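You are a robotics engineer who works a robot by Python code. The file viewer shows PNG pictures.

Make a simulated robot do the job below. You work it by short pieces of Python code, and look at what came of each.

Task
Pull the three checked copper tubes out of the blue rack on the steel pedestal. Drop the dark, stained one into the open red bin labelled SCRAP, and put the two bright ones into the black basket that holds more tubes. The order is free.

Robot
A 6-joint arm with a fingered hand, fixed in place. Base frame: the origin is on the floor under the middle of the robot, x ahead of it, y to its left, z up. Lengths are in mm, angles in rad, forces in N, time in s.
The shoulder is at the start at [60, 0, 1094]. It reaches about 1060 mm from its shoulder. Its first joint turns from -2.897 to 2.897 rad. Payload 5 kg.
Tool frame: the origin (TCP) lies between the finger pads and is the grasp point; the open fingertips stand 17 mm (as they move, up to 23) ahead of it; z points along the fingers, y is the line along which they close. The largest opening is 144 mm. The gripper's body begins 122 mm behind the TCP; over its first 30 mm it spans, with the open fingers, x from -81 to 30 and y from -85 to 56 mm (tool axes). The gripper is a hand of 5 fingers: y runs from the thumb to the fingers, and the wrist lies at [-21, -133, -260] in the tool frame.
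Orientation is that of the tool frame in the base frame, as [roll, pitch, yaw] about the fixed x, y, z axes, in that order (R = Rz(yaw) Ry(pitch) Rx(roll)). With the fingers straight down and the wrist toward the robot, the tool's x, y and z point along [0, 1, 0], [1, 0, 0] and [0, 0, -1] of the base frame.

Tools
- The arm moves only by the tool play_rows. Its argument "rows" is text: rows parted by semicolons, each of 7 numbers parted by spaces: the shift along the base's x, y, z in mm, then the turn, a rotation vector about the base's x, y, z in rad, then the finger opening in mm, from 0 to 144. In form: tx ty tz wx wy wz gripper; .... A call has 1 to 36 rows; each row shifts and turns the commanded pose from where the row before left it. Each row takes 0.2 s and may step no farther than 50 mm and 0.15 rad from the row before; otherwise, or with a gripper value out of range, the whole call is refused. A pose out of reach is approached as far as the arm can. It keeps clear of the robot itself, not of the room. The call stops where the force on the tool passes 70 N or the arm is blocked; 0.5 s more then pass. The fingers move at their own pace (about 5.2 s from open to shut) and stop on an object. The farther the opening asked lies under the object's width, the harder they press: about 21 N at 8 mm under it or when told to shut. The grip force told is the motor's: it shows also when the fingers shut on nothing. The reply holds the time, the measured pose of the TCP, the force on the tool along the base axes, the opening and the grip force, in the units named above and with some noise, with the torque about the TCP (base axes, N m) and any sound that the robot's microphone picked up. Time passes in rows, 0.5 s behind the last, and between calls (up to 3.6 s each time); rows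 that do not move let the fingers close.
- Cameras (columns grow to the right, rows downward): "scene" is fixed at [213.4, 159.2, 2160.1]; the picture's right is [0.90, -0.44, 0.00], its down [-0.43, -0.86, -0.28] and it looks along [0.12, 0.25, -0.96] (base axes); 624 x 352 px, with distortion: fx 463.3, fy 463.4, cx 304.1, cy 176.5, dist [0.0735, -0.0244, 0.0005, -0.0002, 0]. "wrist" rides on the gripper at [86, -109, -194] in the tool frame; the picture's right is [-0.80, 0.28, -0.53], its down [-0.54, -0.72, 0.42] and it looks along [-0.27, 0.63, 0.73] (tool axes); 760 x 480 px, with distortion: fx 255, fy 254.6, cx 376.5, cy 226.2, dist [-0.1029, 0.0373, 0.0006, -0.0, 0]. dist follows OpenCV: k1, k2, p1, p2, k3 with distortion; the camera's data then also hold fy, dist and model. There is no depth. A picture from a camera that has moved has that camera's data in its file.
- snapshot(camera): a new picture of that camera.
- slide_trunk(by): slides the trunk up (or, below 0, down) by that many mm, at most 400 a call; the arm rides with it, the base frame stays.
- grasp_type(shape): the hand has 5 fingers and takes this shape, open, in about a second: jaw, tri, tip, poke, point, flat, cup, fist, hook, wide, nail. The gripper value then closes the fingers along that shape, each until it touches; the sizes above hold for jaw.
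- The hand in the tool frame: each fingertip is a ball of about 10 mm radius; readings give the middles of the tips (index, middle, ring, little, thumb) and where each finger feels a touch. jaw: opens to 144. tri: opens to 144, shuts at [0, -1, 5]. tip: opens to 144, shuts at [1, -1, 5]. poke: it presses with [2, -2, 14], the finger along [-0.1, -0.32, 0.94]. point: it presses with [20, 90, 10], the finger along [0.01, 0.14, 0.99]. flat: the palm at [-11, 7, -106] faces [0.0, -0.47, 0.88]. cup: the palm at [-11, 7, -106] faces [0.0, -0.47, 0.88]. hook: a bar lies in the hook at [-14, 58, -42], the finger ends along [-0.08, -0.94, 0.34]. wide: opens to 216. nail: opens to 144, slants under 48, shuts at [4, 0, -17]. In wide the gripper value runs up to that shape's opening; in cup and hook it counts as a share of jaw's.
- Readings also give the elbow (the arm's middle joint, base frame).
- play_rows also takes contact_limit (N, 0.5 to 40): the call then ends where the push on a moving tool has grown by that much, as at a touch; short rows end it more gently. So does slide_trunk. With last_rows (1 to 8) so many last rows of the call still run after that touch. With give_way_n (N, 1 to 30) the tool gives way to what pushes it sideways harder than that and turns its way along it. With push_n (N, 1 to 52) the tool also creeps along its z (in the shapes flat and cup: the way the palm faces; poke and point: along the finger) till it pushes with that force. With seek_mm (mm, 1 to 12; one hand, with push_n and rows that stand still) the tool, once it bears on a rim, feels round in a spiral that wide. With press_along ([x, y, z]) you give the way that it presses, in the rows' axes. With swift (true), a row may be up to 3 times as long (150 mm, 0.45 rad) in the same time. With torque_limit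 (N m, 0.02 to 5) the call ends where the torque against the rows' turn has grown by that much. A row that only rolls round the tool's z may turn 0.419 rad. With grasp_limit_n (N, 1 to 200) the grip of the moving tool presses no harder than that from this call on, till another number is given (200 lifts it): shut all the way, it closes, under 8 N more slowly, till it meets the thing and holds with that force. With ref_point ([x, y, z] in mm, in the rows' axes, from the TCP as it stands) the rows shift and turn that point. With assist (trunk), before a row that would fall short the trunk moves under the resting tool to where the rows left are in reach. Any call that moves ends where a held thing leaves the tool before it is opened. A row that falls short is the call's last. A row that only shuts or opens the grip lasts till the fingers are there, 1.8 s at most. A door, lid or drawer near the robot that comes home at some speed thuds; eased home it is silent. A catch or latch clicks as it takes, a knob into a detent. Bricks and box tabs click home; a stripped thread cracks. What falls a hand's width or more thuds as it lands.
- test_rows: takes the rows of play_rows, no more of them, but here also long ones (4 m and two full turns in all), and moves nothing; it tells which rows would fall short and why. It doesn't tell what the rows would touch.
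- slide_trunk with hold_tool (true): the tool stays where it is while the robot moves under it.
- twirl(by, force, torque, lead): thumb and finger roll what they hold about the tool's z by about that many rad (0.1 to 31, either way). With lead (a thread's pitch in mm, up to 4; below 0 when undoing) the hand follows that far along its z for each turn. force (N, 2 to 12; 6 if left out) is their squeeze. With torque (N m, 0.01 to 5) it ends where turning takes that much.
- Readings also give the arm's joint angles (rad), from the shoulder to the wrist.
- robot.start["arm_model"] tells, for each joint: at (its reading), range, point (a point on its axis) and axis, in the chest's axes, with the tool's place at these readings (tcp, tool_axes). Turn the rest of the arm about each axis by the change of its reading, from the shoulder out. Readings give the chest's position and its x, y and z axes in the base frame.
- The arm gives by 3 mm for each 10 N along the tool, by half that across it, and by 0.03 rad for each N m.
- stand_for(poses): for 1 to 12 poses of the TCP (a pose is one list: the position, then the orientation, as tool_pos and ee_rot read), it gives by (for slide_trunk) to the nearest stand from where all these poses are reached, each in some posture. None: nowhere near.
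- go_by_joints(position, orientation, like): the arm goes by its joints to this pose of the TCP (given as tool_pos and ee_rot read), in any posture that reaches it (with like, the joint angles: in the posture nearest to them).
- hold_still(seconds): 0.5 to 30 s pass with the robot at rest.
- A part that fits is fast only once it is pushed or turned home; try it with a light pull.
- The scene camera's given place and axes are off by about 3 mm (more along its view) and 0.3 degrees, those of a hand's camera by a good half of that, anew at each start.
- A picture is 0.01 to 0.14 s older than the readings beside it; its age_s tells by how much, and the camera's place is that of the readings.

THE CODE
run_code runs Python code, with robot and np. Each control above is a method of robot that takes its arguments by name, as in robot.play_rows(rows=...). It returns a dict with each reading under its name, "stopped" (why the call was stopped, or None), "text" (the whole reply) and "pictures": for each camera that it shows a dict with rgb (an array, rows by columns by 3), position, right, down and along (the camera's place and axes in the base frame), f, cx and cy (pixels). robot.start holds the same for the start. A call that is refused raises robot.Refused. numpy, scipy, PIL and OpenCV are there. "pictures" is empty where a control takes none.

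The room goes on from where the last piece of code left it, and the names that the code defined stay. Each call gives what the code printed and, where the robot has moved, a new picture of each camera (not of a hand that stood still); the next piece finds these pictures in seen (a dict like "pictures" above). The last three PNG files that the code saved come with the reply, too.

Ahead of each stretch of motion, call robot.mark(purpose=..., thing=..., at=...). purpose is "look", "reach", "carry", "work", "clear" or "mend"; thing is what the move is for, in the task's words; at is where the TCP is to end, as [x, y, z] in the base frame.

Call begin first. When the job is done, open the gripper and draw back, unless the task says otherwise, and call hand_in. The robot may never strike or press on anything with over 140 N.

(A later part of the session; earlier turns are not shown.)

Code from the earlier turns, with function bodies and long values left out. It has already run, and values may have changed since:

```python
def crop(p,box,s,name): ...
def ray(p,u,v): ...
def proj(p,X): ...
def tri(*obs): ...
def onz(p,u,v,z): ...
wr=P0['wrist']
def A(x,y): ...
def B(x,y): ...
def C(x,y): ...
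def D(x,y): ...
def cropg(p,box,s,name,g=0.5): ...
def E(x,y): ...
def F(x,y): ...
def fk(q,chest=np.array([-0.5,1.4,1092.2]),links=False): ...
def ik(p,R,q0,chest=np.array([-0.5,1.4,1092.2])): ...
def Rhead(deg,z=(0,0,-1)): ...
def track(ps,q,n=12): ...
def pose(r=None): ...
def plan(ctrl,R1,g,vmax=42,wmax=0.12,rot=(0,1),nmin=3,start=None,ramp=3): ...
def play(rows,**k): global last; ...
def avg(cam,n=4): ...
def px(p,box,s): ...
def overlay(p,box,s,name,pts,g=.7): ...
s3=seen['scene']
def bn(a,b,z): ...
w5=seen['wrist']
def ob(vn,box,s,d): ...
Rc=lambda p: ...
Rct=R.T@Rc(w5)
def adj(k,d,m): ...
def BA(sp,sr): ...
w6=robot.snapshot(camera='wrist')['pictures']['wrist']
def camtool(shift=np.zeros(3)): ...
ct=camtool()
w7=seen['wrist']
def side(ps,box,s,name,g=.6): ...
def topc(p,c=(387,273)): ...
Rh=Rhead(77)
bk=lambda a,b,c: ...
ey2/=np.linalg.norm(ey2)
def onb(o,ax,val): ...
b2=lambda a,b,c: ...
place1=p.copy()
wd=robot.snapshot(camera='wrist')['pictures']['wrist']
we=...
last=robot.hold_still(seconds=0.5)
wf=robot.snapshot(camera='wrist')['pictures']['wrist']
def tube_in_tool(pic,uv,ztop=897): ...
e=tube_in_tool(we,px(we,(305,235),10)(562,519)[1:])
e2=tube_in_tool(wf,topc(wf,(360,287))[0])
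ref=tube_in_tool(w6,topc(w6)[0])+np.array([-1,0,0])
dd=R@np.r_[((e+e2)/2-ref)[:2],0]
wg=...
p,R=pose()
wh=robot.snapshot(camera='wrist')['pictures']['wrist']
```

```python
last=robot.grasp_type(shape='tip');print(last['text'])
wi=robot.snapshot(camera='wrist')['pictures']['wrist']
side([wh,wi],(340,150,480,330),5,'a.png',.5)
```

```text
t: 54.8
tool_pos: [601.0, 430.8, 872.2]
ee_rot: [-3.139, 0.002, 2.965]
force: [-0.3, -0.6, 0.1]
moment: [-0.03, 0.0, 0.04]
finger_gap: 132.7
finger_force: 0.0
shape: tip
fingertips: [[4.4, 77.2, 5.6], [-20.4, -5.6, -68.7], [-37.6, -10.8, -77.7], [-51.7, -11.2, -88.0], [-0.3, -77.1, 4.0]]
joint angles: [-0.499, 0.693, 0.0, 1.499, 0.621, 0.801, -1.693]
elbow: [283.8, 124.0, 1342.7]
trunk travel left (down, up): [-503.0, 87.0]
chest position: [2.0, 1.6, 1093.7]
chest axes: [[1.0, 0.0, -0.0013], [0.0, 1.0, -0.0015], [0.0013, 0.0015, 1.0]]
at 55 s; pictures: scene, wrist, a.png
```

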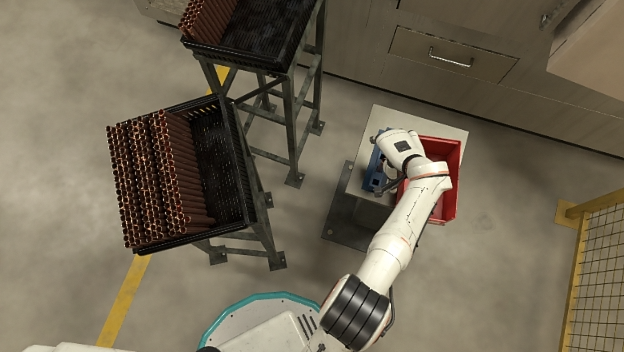

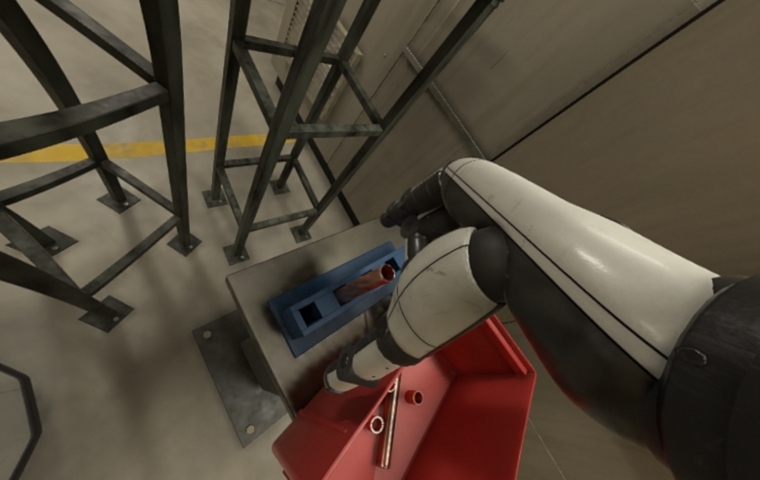

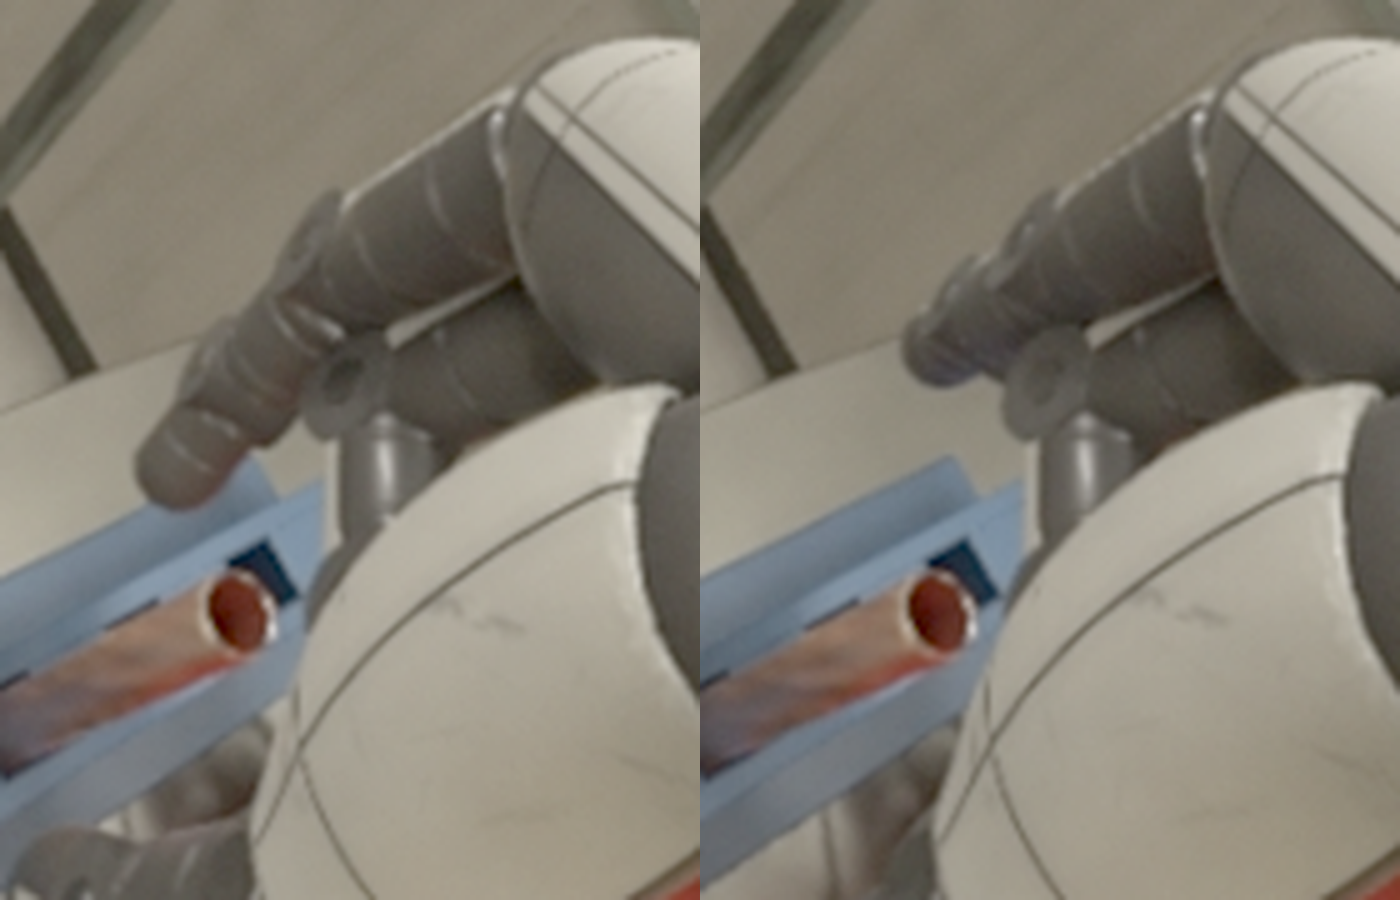

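```python
p,R=pose()
robot.mark(purpose='mend',thing='straighten the crossed fingers above the second bright tube',at=[p[0],p[1],p[2]+35])
last=robot.play_rows(rows='0 0 10 0 0 0 144; 0 0 16 0 0 0 144; 0 0 9 0 0 0 144');print(last['text'])
if last['fingertips'][1][0]<-15:
    last=robot.grasp_type(shape='jaw');print(last['text'])
    wj=robot.snapshot(camera='wrist')['pictures']['wrist']
    side([wr,wj],(340,150,480,330),5,'a.png',.5)
```

```text
t: 56.2
tool_pos: [601.3, 430.2, 906.2]
ee_rot: [-3.141, 0.002, 2.965]
force: [-0.3, -0.6, 0.1]
moment: [0.0, -0.04, -0.01]
finger_gap: 138.4
finger_force: 0.0
shape: tip
fingertips: [[2.1, 81.4, 3.9], [-21.0, -5.7, -66.7], [-37.6, -10.8, -77.7], [-51.7, -11.2, -88.0], [-0.5, -82.6, 3.3]]
joint angles: [-0.499, 0.644, 0.0, 1.484, 0.553, 0.853, -1.639]
elbow: [271.4, 118.8, 1354.3]
joints allow a turn about the tool's z of: [0.524, -1.047]
trunk travel left (down, up): [-503.0, 87.0]
chest position: [2.0, 1.7, 1093.7]
chest axes: [[1.0, 0.0, -0.0013], [0.0, 1.0, -0.0015], [0.0013, 0.0015, 1.0]]
t: 57.1
tool_pos: [601.2, 430.3, 906.0]
ee_rot: [-3.139, 0.0, 2.966]
force: [0.3, 1.1, -0.2]
moment: [-0.01, 0.03, 0.05]
finger_gap: 134.8
finger_force: 0.1
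shape: jaw
fingertips: [[8.8, 82.5, 5.3], [-22.2, 76.8, 5.0], [-39.8, 75.3, 2.7], [-60.6, 69.1, -20.7], [-0.5, -82.6, 3.3]]
joint angles: [-0.499, 0.646, 0.0, 1.482, 0.552, 0.857, -1.639]
elbow: [271.4, 118.8, 1354.3]
trunk travel left (down, up): [-503.0, 87.0]
chest position: [2.0, 1.7, 1093.7]
chest axes: [[1.0, 0.0, -0.0013], [0.0, 1.0, -0.0015], [0.0013, 0.0015, 1.0]]
at 58 s; pictures: scene, wrist, a.png
```

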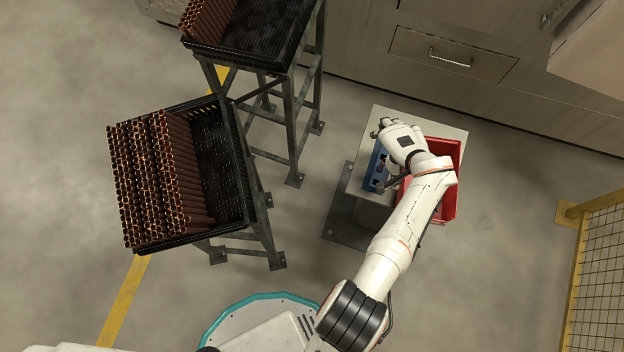

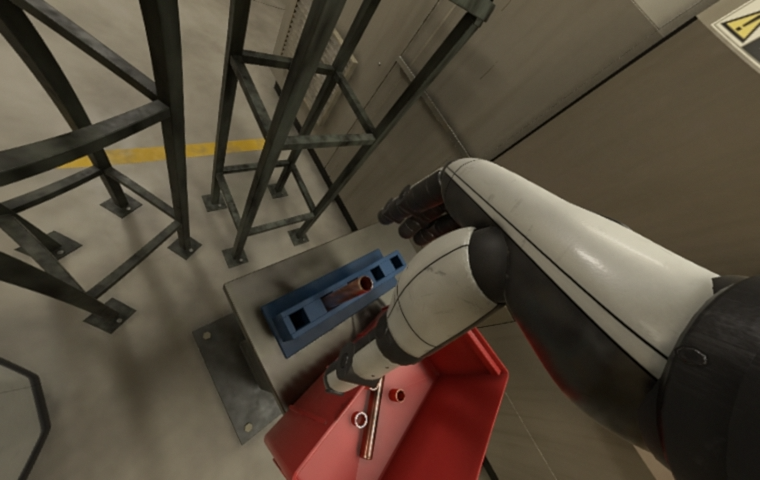

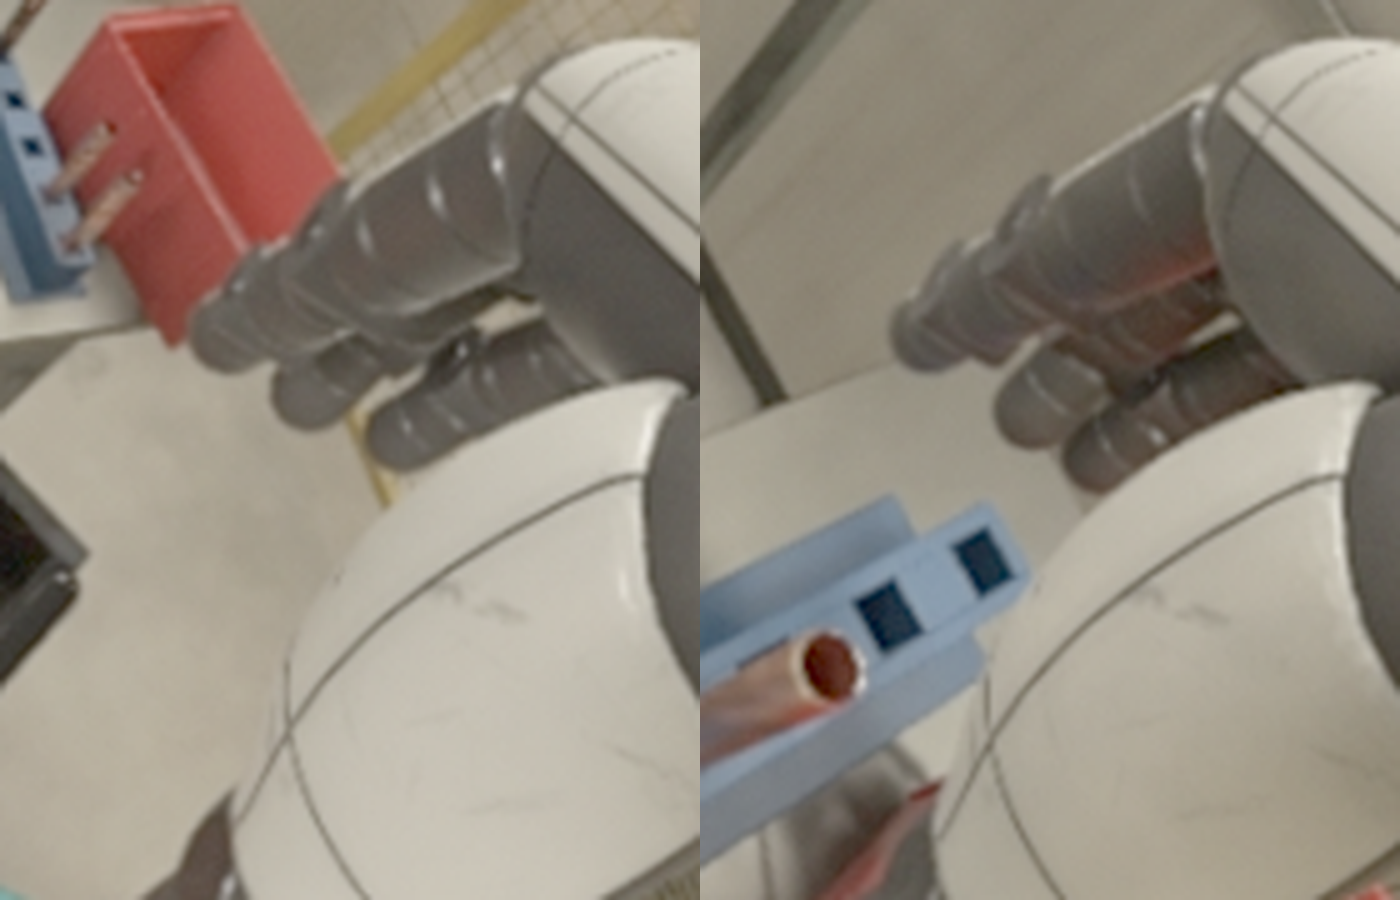

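```python
last=robot.hold_still(seconds=0.5);print(last['text'])
wj=robot.snapshot(camera='wrist')['pictures']['wrist']
side([wr,wj],(340,150,480,330),5,'a.png',.5)
```

```text
t: 60.4
tool_pos: [601.2, 430.0, 906.1]
ee_rot: [-3.139, 0.002, 2.965]
force: [0.2, 0.0, -0.4]
mean force: [0.09, 0.1, 0.1]
moment: [0.02, 0.01, 0.04]
finger_gap: 137.0
finger_force: 0.0
shape: jaw
fingertips: [[9.1, 80.6, 4.6], [-22.1, 82.4, 5.7], [-40.0, 82.4, 1.0], [-62.1, 79.0, -26.7], [-0.5, -82.6, 3.3]]
joint angles: [-0.499, 0.644, 0.0, 1.484, 0.553, 0.855, -1.639]
elbow: [271.4, 118.8, 1354.3]
trunk travel left (down, up): [-503.0, 87.0]
chest position: [2.0, 1.6, 1093.7]
chest axes: [[1.0, 0.0, -0.0013], [0.0, 1.0, -0.0015], [0.0013, 0.0015, 1.0]]
at 61 s; pictures: scene, wrist, a.png
```

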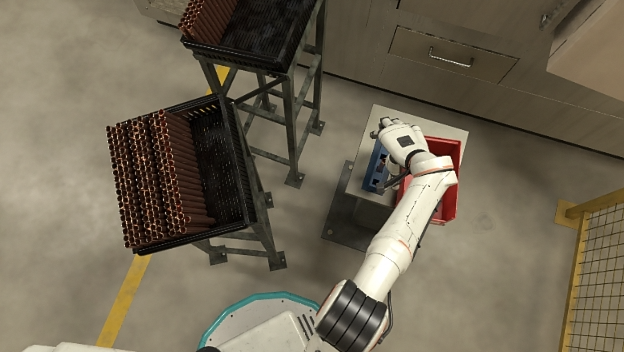

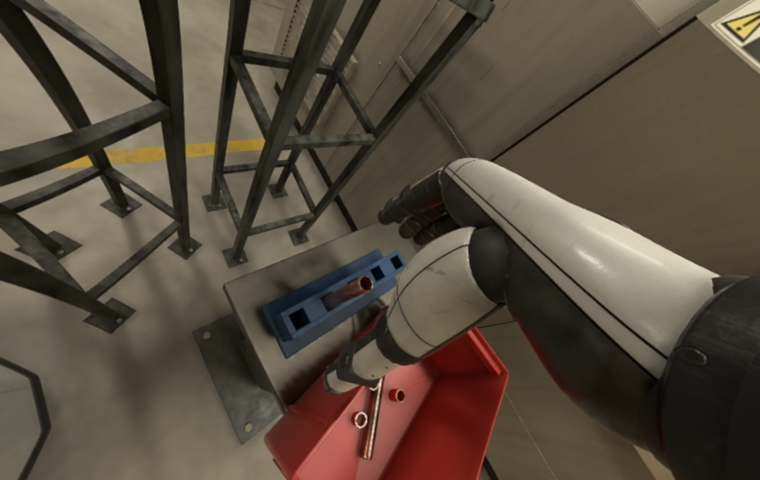

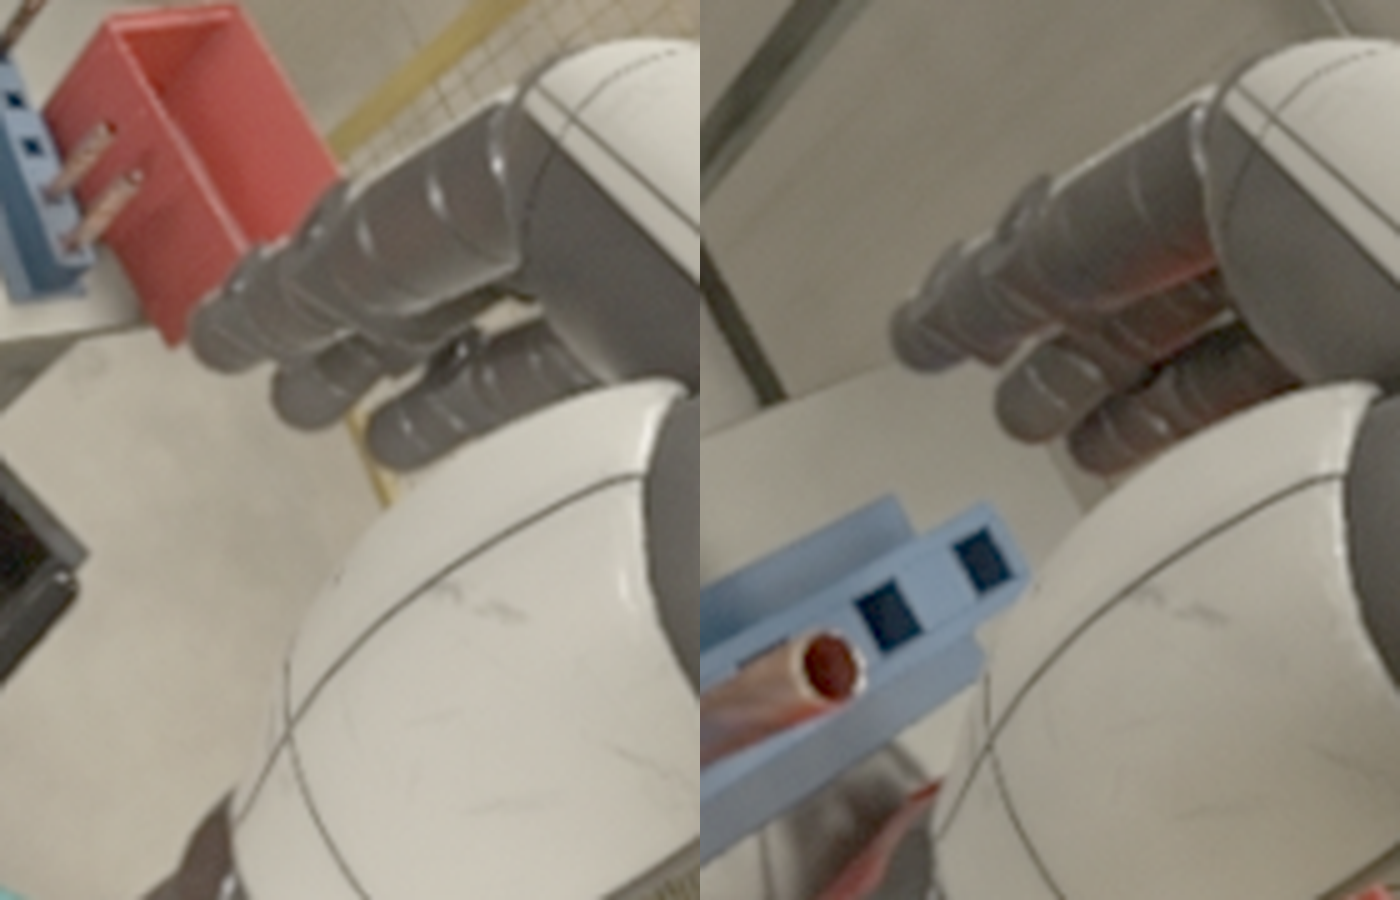

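```python
robot.mark(purpose='reach',thing='second bright copper tube',at=[602,430.7,872])
last=robot.grasp_type(shape='tip');print(last['text'])
dz=[1,2,2,2,2,2,2,2,2,2,2,2,2,2,2,2,2,1,1]
r=play('; '.join('%.3f 0 %g 0 0 0 30'%(1.0/len(dz),-d) for d in dz))
wk=robot.snapshot(camera='wrist')['pictures']['wrist']
side([w6,wk],(330,150,480,330),5,'a.png',.5);print(topc(w6),topc(wk),tube_in_tool(wk,topc(wk)[0]))
```

```text
t: 62.5
tool_pos: [601.2, 429.9, 906.4]
ee_rot: [-3.141, 0.004, 2.965]
force: [0.1, 0.2, 0.4]
moment: [0.01, 0.03, 0.01]
finger_gap: 131.5
finger_force: 0.0
shape: tip
fingertips: [[1.5, 82.2, 3.9], [-16.3, -5.3, -59.6], [-36.2, -11.5, -71.3], [-52.1, -11.4, -80.2], [-0.5, -82.6, 3.3]]
joint angles: [-0.499, 0.642, 0.0, 1.485, 0.553, 0.852, -1.637]
elbow: [271.4, 118.8, 1354.3]
trunk travel left (down, up): [-503.0, 87.0]
chest position: [1.9, 1.6, 1093.7]
chest axes: [[1.0, 0.0, -0.0012], [0.0, 1.0, -0.0015], [0.0012, 0.0015, 1.0]]
t: 67.1
tool_pos: [603.0, 430.6, 872.5]
ee_rot: [-3.139, 0.002, 2.965]
force: [-0.9, -0.1, 1.0]
moment: [-0.02, -0.02, -0.05]
finger_gap: 31.3
finger_force: 0.1
shape: tip
fingertips: [[4.0, 24.4, 6.0], [-14.8, -4.9, -66.4], [-36.3, -9.2, -79.5], [-52.2, -12.2, -88.4], [1.3, -26.7, 4.7]]
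joint angles: [-0.499, 0.696, 0.0, 1.491, 0.616, 0.806, -1.689]
elbow: [285.9, 122.2, 1338.3]
joints allow a turn about the tool's z of: [0.524, -1.047]
trunk travel left (down, up): [-503.0, 87.0]
chest position: [2.0, 1.6, 1093.7]
chest axes: [[1.0, 0.0, -0.0013], [0.0, 1.0, -0.0015], [0.0013, 0.0015, 1.0]]
(array([387.37, 272.53]), np.int32(7524)) (array([384.31, 273.19]), np.int32(7687)) [  1.   -0.6 -23.2]
at 67 s; pictures: scene, wrist, a.png
```

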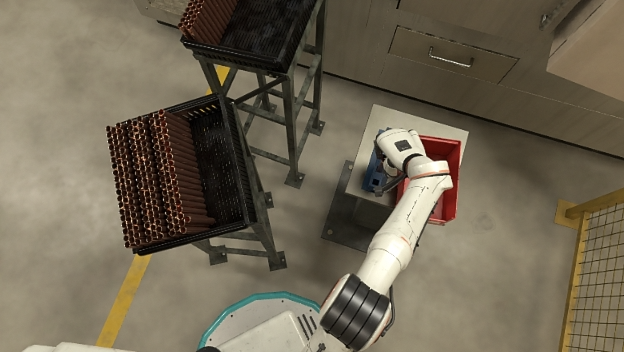

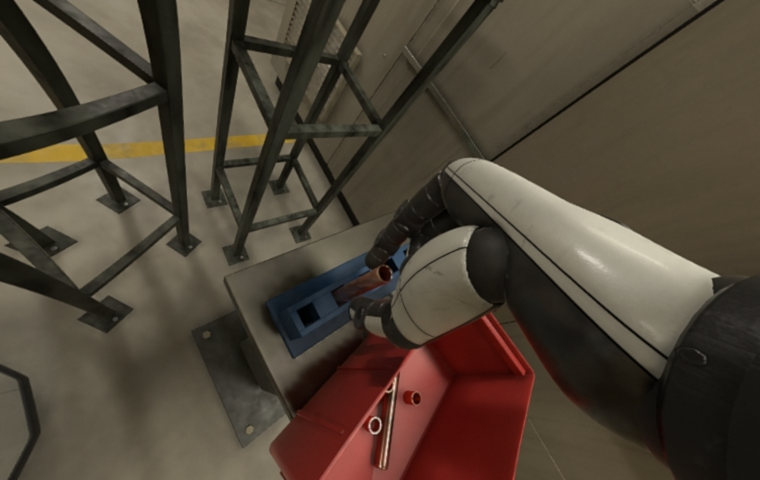

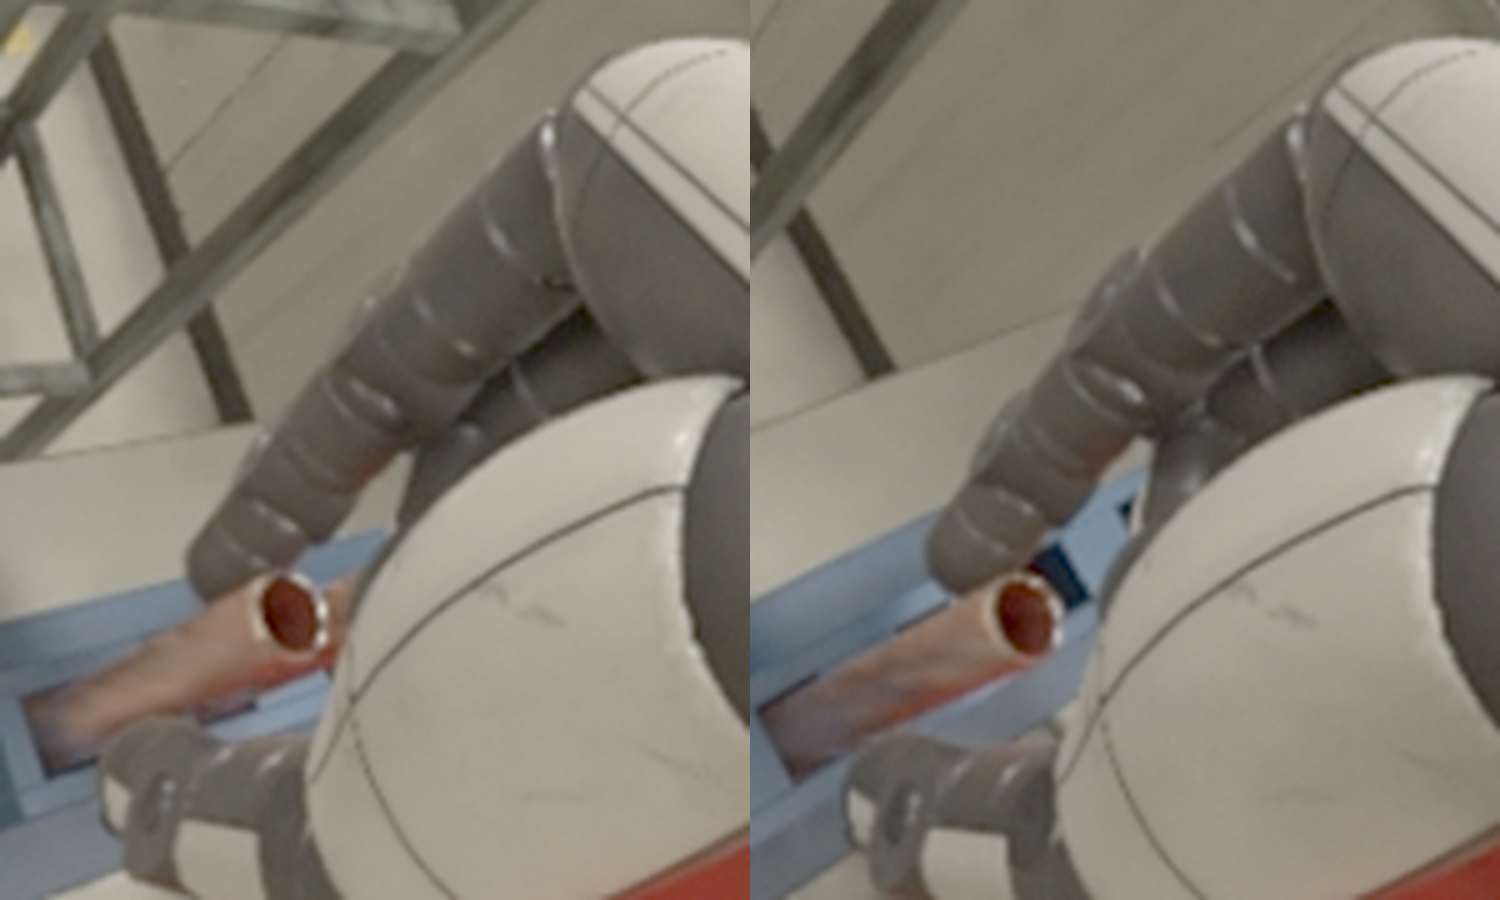

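```python
r=play('-0.5 0 -1 0 0 0 0; '+'; '.join(['0 0 0 0 0 0 0']*3),grasp_limit_n=8)
wl=robot.snapshot(camera='wrist')['pictures']['wrist']
side([w7,wl],(330,150,480,330),5,'a.png',.5);print(topc(w7),topc(wl))
```

```text
t: 68.4
tool_pos: [602.9, 431.3, 872.5]
ee_rot: [-3.139, 0.002, 2.965]
force: [0.6, 0.0, 0.0]
mean force: [0.18, -0.1, 0.14]
moment: [-0.01, 0.01, 0.02]
finger_gap: 13.0
finger_force: 7.8
shape: tip
fingertips: [[4.5, 19.5, 5.9], [-15.5, -5.9, -67.0], [-36.3, -9.2, -79.5], [-52.2, -12.2, -88.4], [1.0, -15.0, 3.9]]
touch: [[4.8, 10.9, 6.0], -, -, -, [1.2, -5.1, 5.4]]
joint angles: [-0.501, 0.698, 0.0, 1.491, 0.618, 0.805, -1.689]
elbow: [285.0, 125.7, 1338.0]
joints allow a turn about the tool's z of: [0.524, -1.047]
trunk travel left (down, up): [-503.0, 87.0]
chest position: [2.0, 1.6, 1093.7]
chest axes: [[1.0, 0.0, -0.0012], [0.0, 1.0, -0.0015], [0.0012, 0.0015, 1.0]]
(array([386.67, 273.23]), np.int32(7655)) (array([387.32, 267.8 ]), np.int32(7087))
at 68 s; pictures: scene, wrist, a.png
```

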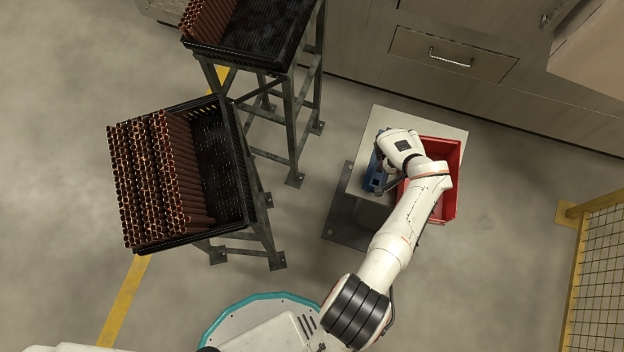

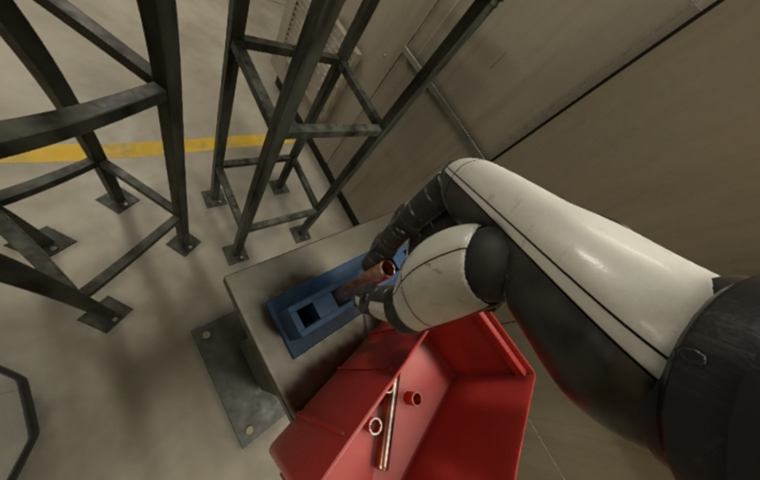

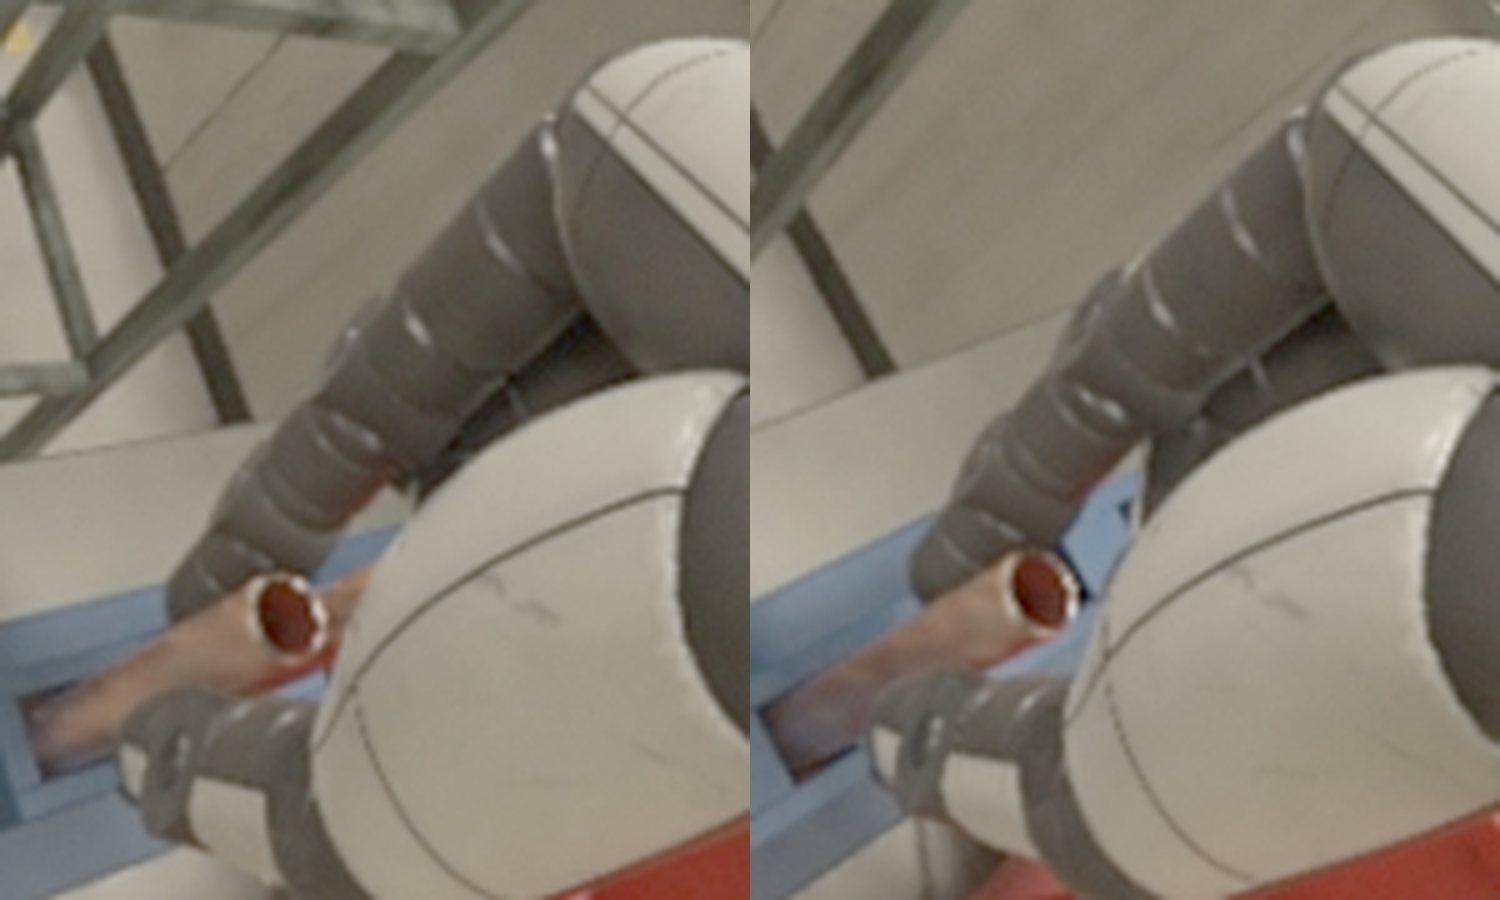

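```python
last=robot.hold_still(seconds=1);print(last['text'])
wl2=robot.snapshot(camera='wrist')['pictures']['wrist']
side([wl,wl2],(330,150,480,330),5,'a.png',.5);print(topc(wl),topc(wl2,(387,270)))
```

```text
t: 69.4
tool_pos: [602.9, 431.4, 872.2]
ee_rot: [-3.139, 0.002, 2.965]
force: [-0.7, 0.1, 0.0]
mean force: [0.02, -0.15, -0.22]
moment: [0.02, 0.01, -0.01]
finger_gap: 13.5
finger_force: 8.4
shape: tip
fingertips: [[1.1, 17.7, 5.2], [-12.3, -4.2, -81.2], [-36.0, -8.5, -91.3], [-51.8, -8.1, -99.5], [0.1, -14.2, 4.5]]
touch: [[1.1, 10.6, 5.4], -, -, -, [-0.7, -5.8, 3.9]]
joint angles: [-0.501, 0.698, 0.0, 1.491, 0.618, 0.803, -1.689]
elbow: [285.0, 125.7, 1338.0]
trunk travel left (down, up): [-503.0, 87.0]
chest position: [2.0, 1.7, 1093.7]
chest axes: [[1.0, 0.0, -0.0013], [0.0, 1.0, -0.0015], [0.0013, 0.0015, 1.0]]
(array([387.32, 267.8 ]), np.int32(7087)) (array([389.94, 268.75]), np.int32(6993))
at 69 s; pictures: scene, wrist, a.png
```

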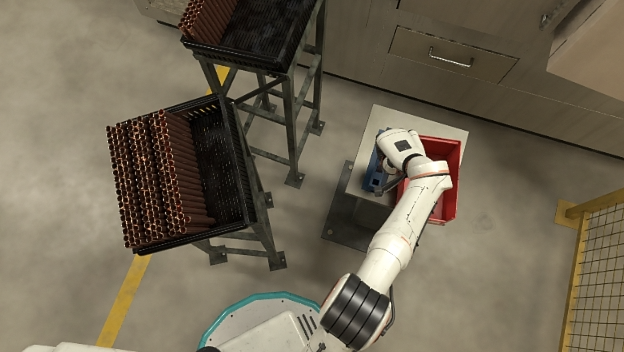

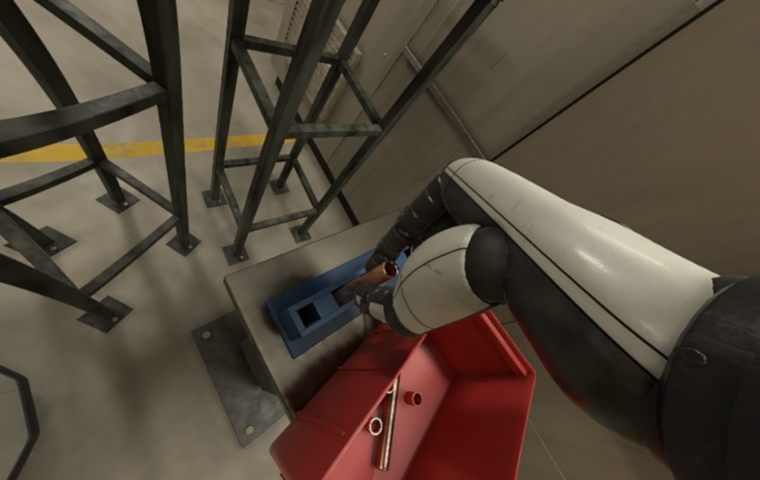

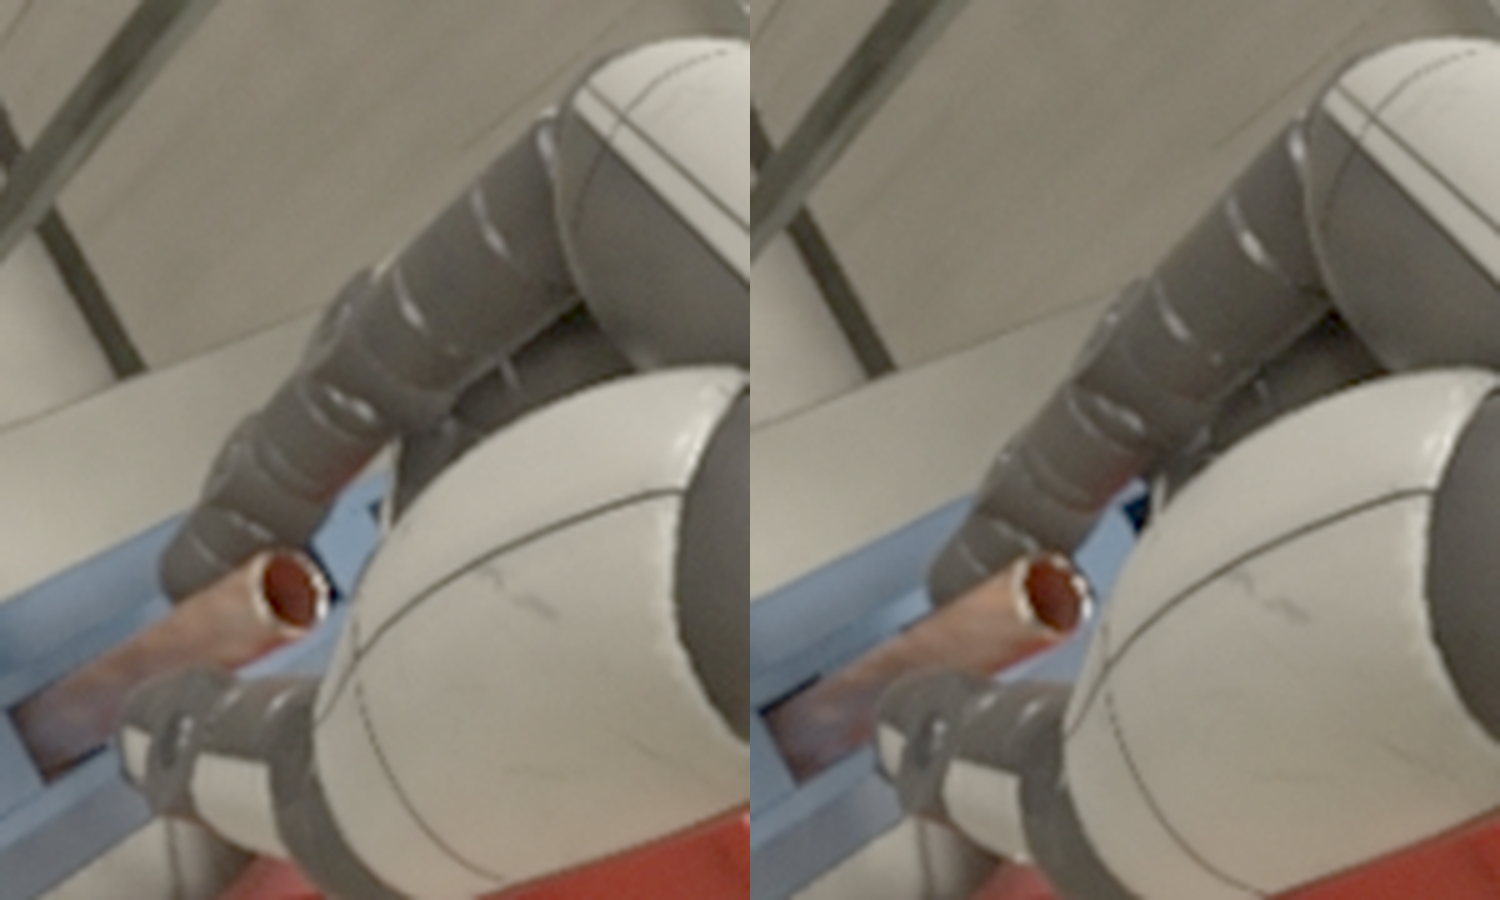

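```python
p,R=pose()
robot.mark(purpose='work',thing='pull the second bright tube out of the blue rack',at=[p[0],p[1],p[2]+90])
r=play('; '.join('0 0 %g 0 0 0 0'%d for d in [3,7,9,8,5]))
wm=robot.snapshot(camera='wrist')['pictures']['wrist']
side([wl2,wm],(315,240,405,330),8,'a.png');print(topc(wl2,(389,269)),topc(wm,(389,269)))
```

```text
t: 70.8
tool_pos: [602.8, 431.6, 903.0]
ee_rot: [-3.141, 0.002, 2.965]
force: [-0.5, 0.9, -0.1]
moment: [-0.01, 0.01, 0.0]
finger_gap: 14.7
finger_force: 8.3
shape: tip
fingertips: [[2.2, 18.0, 5.0], [-13.3, -3.1, -82.9], [-35.6, -7.0, -93.4], [-53.1, -8.1, -99.5], [-2.2, -14.1, 3.7]]
touch: [[0.8, 9.9, 4.7], -, -, -, [-1.2, -4.4, 3.6]]
joint angles: [-0.501, 0.654, 0.0, 1.48, 0.56, 0.848, -1.642]
elbow: [273.2, 119.7, 1348.6]
joints allow a turn about the tool's z of: [0.524, -1.047]
trunk travel left (down, up): [-503.0, 87.0]
chest position: [2.0, 1.6, 1093.7]
chest axes: [[1.0, 0.0, -0.0013], [0.0, 1.0, -0.0015], [0.0013, 0.0015, 1.0]]
(array([389.94, 268.75]), np.int32(6993)) (array([390.21, 269.25]), np.int32(6679))
at 71 s; pictures: scene, wrist, a.png
```

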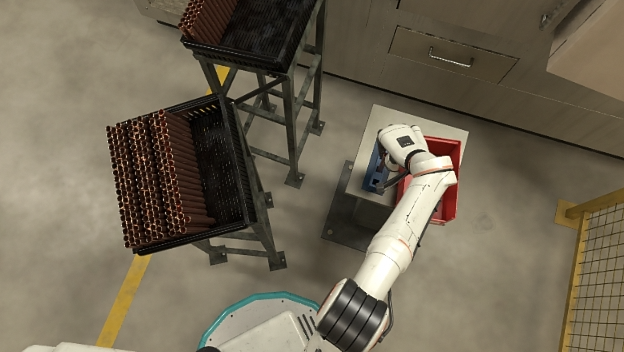

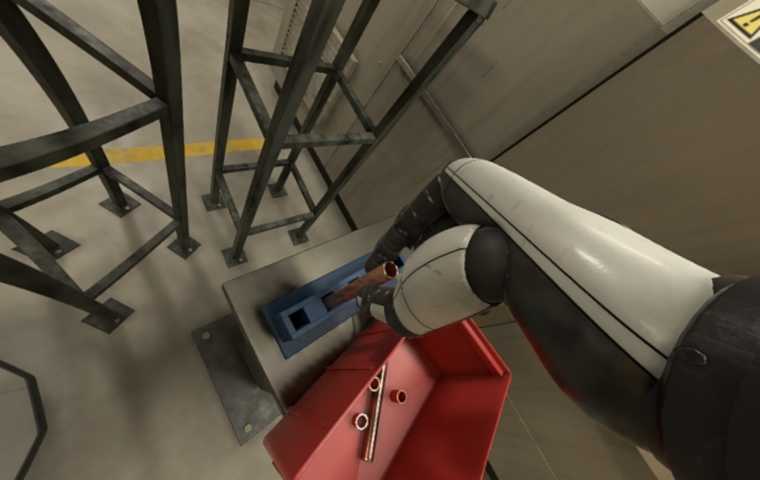

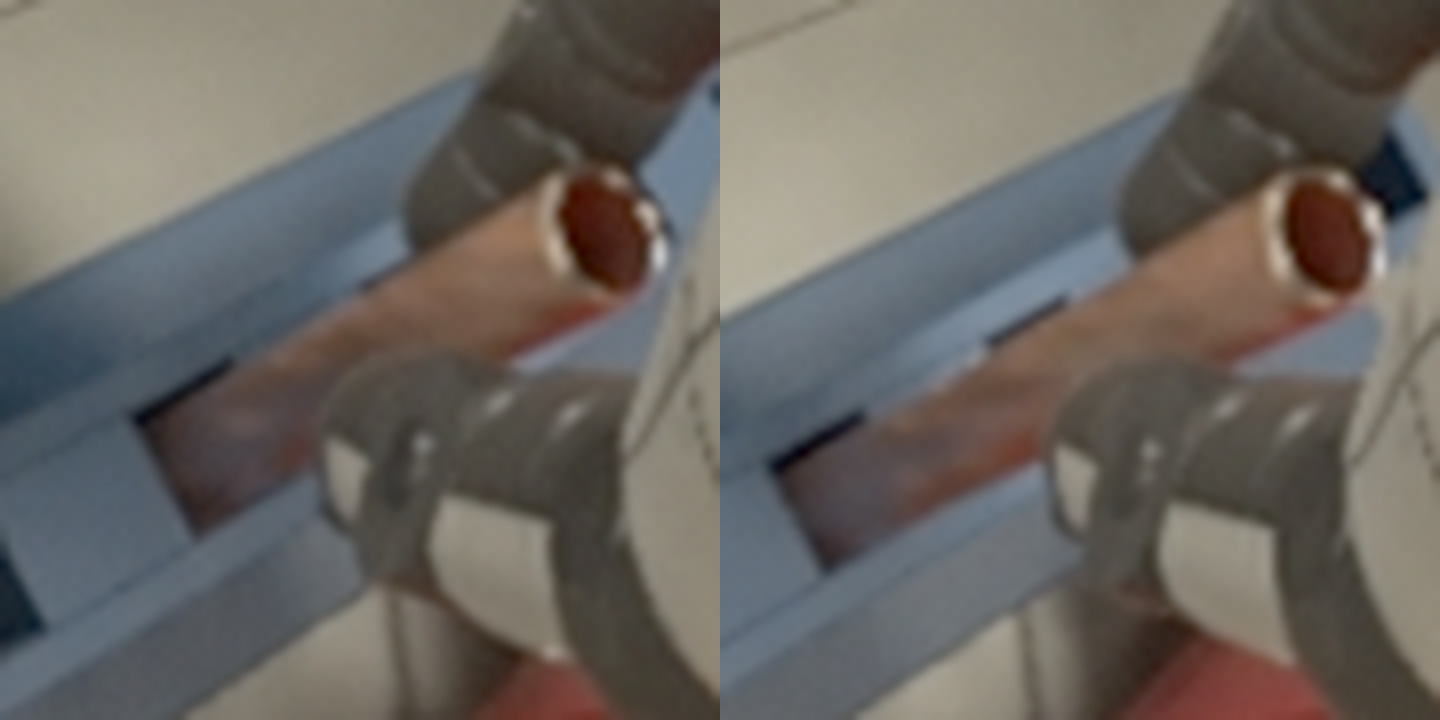

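```python
p,R=pose();hov=np.array([118,462,1228.])+48*ey2
rows=plan([[p[0],p[1],925],[p[0],p[1],1000],[425,460,1235],[235,494,1258],hov],Rh,0,vmax=36,rot=(.12,1),ramp=4)
t=robot.test_rows(rows=rows)['text'];print(t)
if t.startswith('every'):
    robot.mark(purpose='carry',thing='second bright tube to the black basket that holds more tubes',at=(place1+48*ey2).tolist())
    r=play(rows)
    wn=robot.snapshot(camera='wrist')['pictures']['wrist'];p,R=pose();print(topc(wn,(389,269)))
    overlay(wn,(240,210,420,390),6,'a.png',[p+R@np.array([2,-1,111]),b2(21,72,-132)],.5)
```

```text
every row is in reach
fingertips at the last pose, as now bent (base frame): [[131.0, 526.0, 1229.0], [141.0, 502.0, 1317.0], [161.0, 493.0, 1327.0], [179.0, 488.0, 1334.0], [127.0, 494.0, 1230.0]]
t: 76.6
tool_pos: [127.7, 508.1, 1233.4]
ee_rot: [-3.141, -0.005, 2.917]
force: [0.1, 0.5, -1.1]
moment: [0.01, 0.02, 0.0]
finger_gap: 12.9
finger_force: 7.9
shape: tip
fingertips: [[2.2, 18.0, 5.0], [-13.3, -3.1, -82.9], [-35.6, -7.0, -93.4], [-53.1, -8.1, -99.5], [-3.1, -14.4, 4.1]]
touch: [[1.4, 9.8, 5.2], -, -, -, [-2.4, -4.9, 4.2]]
joint angles: [-1.408, -0.204, 0.0, 1.758, -0.34, 1.103, -0.22]
elbow: [53.0, -33.0, 1450.9]
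joints allow a turn about the tool's z of: [1.92, -1.92]
trunk travel left (down, up): [-503.0, 87.0]
chest position: [-1.8, 1.3, 1094.0]
chest axes: [[1.0, 0.0, 0.0003], [0.0, 1.0, -0.0014], [-0.0003, 0.0014, 1.0]]
(array([389.63, 270.25]), np.int32(7079))
at 77 s; pictures: scene, wrist, a.png
```

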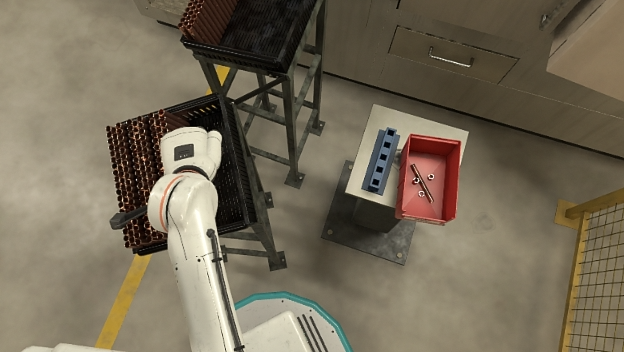

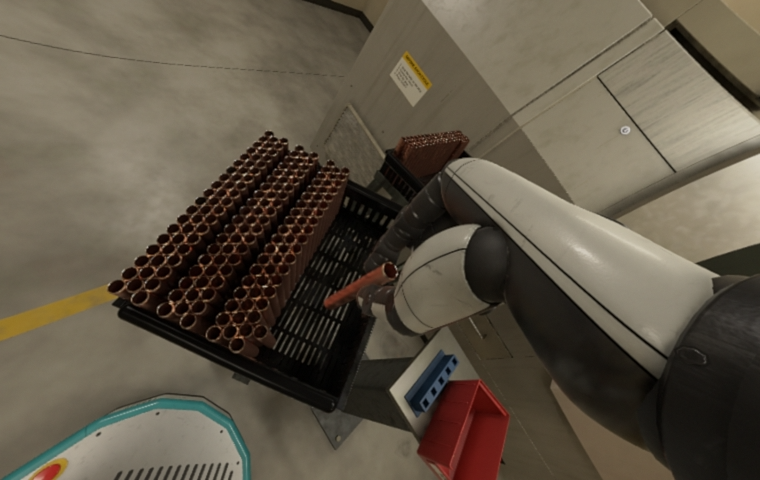

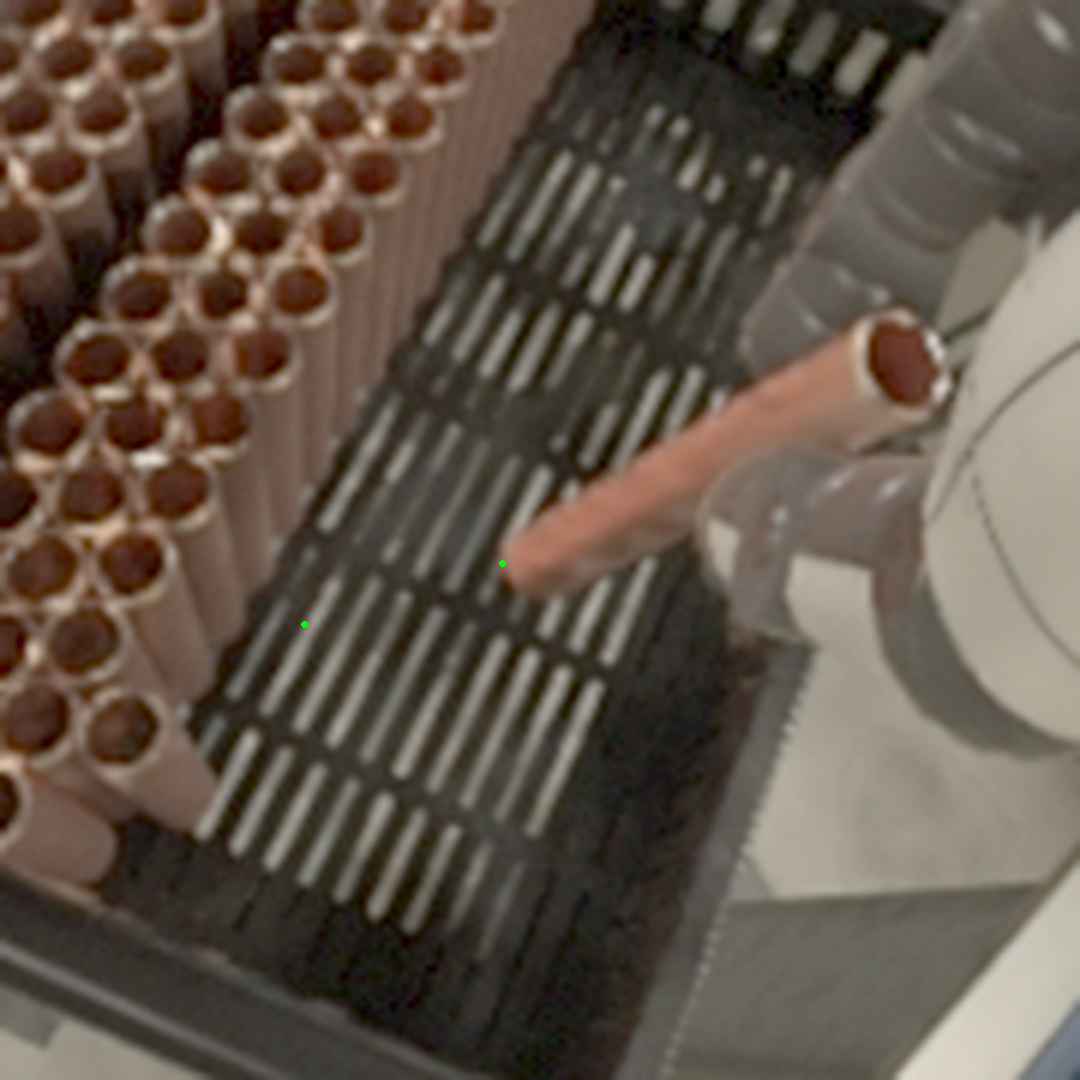

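```python
def onx(p,u,v,x):
    o,d=ray(p,u,v);t=(x-o[0])/d[0];return (o+d*t).round(1),round(t)
N_=px(ct,(270,190),6)
for n,a in [('tip',(545,715)),('distal mid',(630,770)),('distal end',(700,785)),('ring',(790,790)),('bulb',(950,600))]:
    print(n,[onx(*N_(*a),x) for x in (0,8,16)])
cropg(s3,(380,55,470,135),10,'a.png',.8)
cropg(wd,(330,200,520,380),6,'b.png',.7)
print(onz(ct,328.3,303.2,111),onz(ct,325.1,303.7,111))
```

```text
tip [(array([  0. , -28.2,   2.2]), 229), (array([  8. , -35.6, -16.1]), 208), (array([ 16. , -43.1, -34.3]), 187)]
distal mid [(array([  0. , -41.5, -28.2]), 199), (array([  8. , -47.7, -43.6]), 181), (array([ 16. , -53.9, -59. ]), 162)]
distal end [(array([  0. , -46.2, -45.7]), 183), (array([  8. , -51.9, -59.5]), 166), (array([ 16. , -57.7, -73.3]), 149)]
ring [(array([  0. , -49.5, -63.8]), 167), (array([  8. , -55. , -75.9]), 152), (array([ 16. , -60.5, -88. ]), 136)]
bulb [(array([  0. , -32.4, -83.8]), 160), (array([  8. , -39.5, -94.1]), 145), (array([  16. ,  -46.5, -104.4]), 130)]
[ -3.7   2.  111. ] [ -0.2  -0.5 111. ]
at 77 s; pictures: a.png, b.png
```

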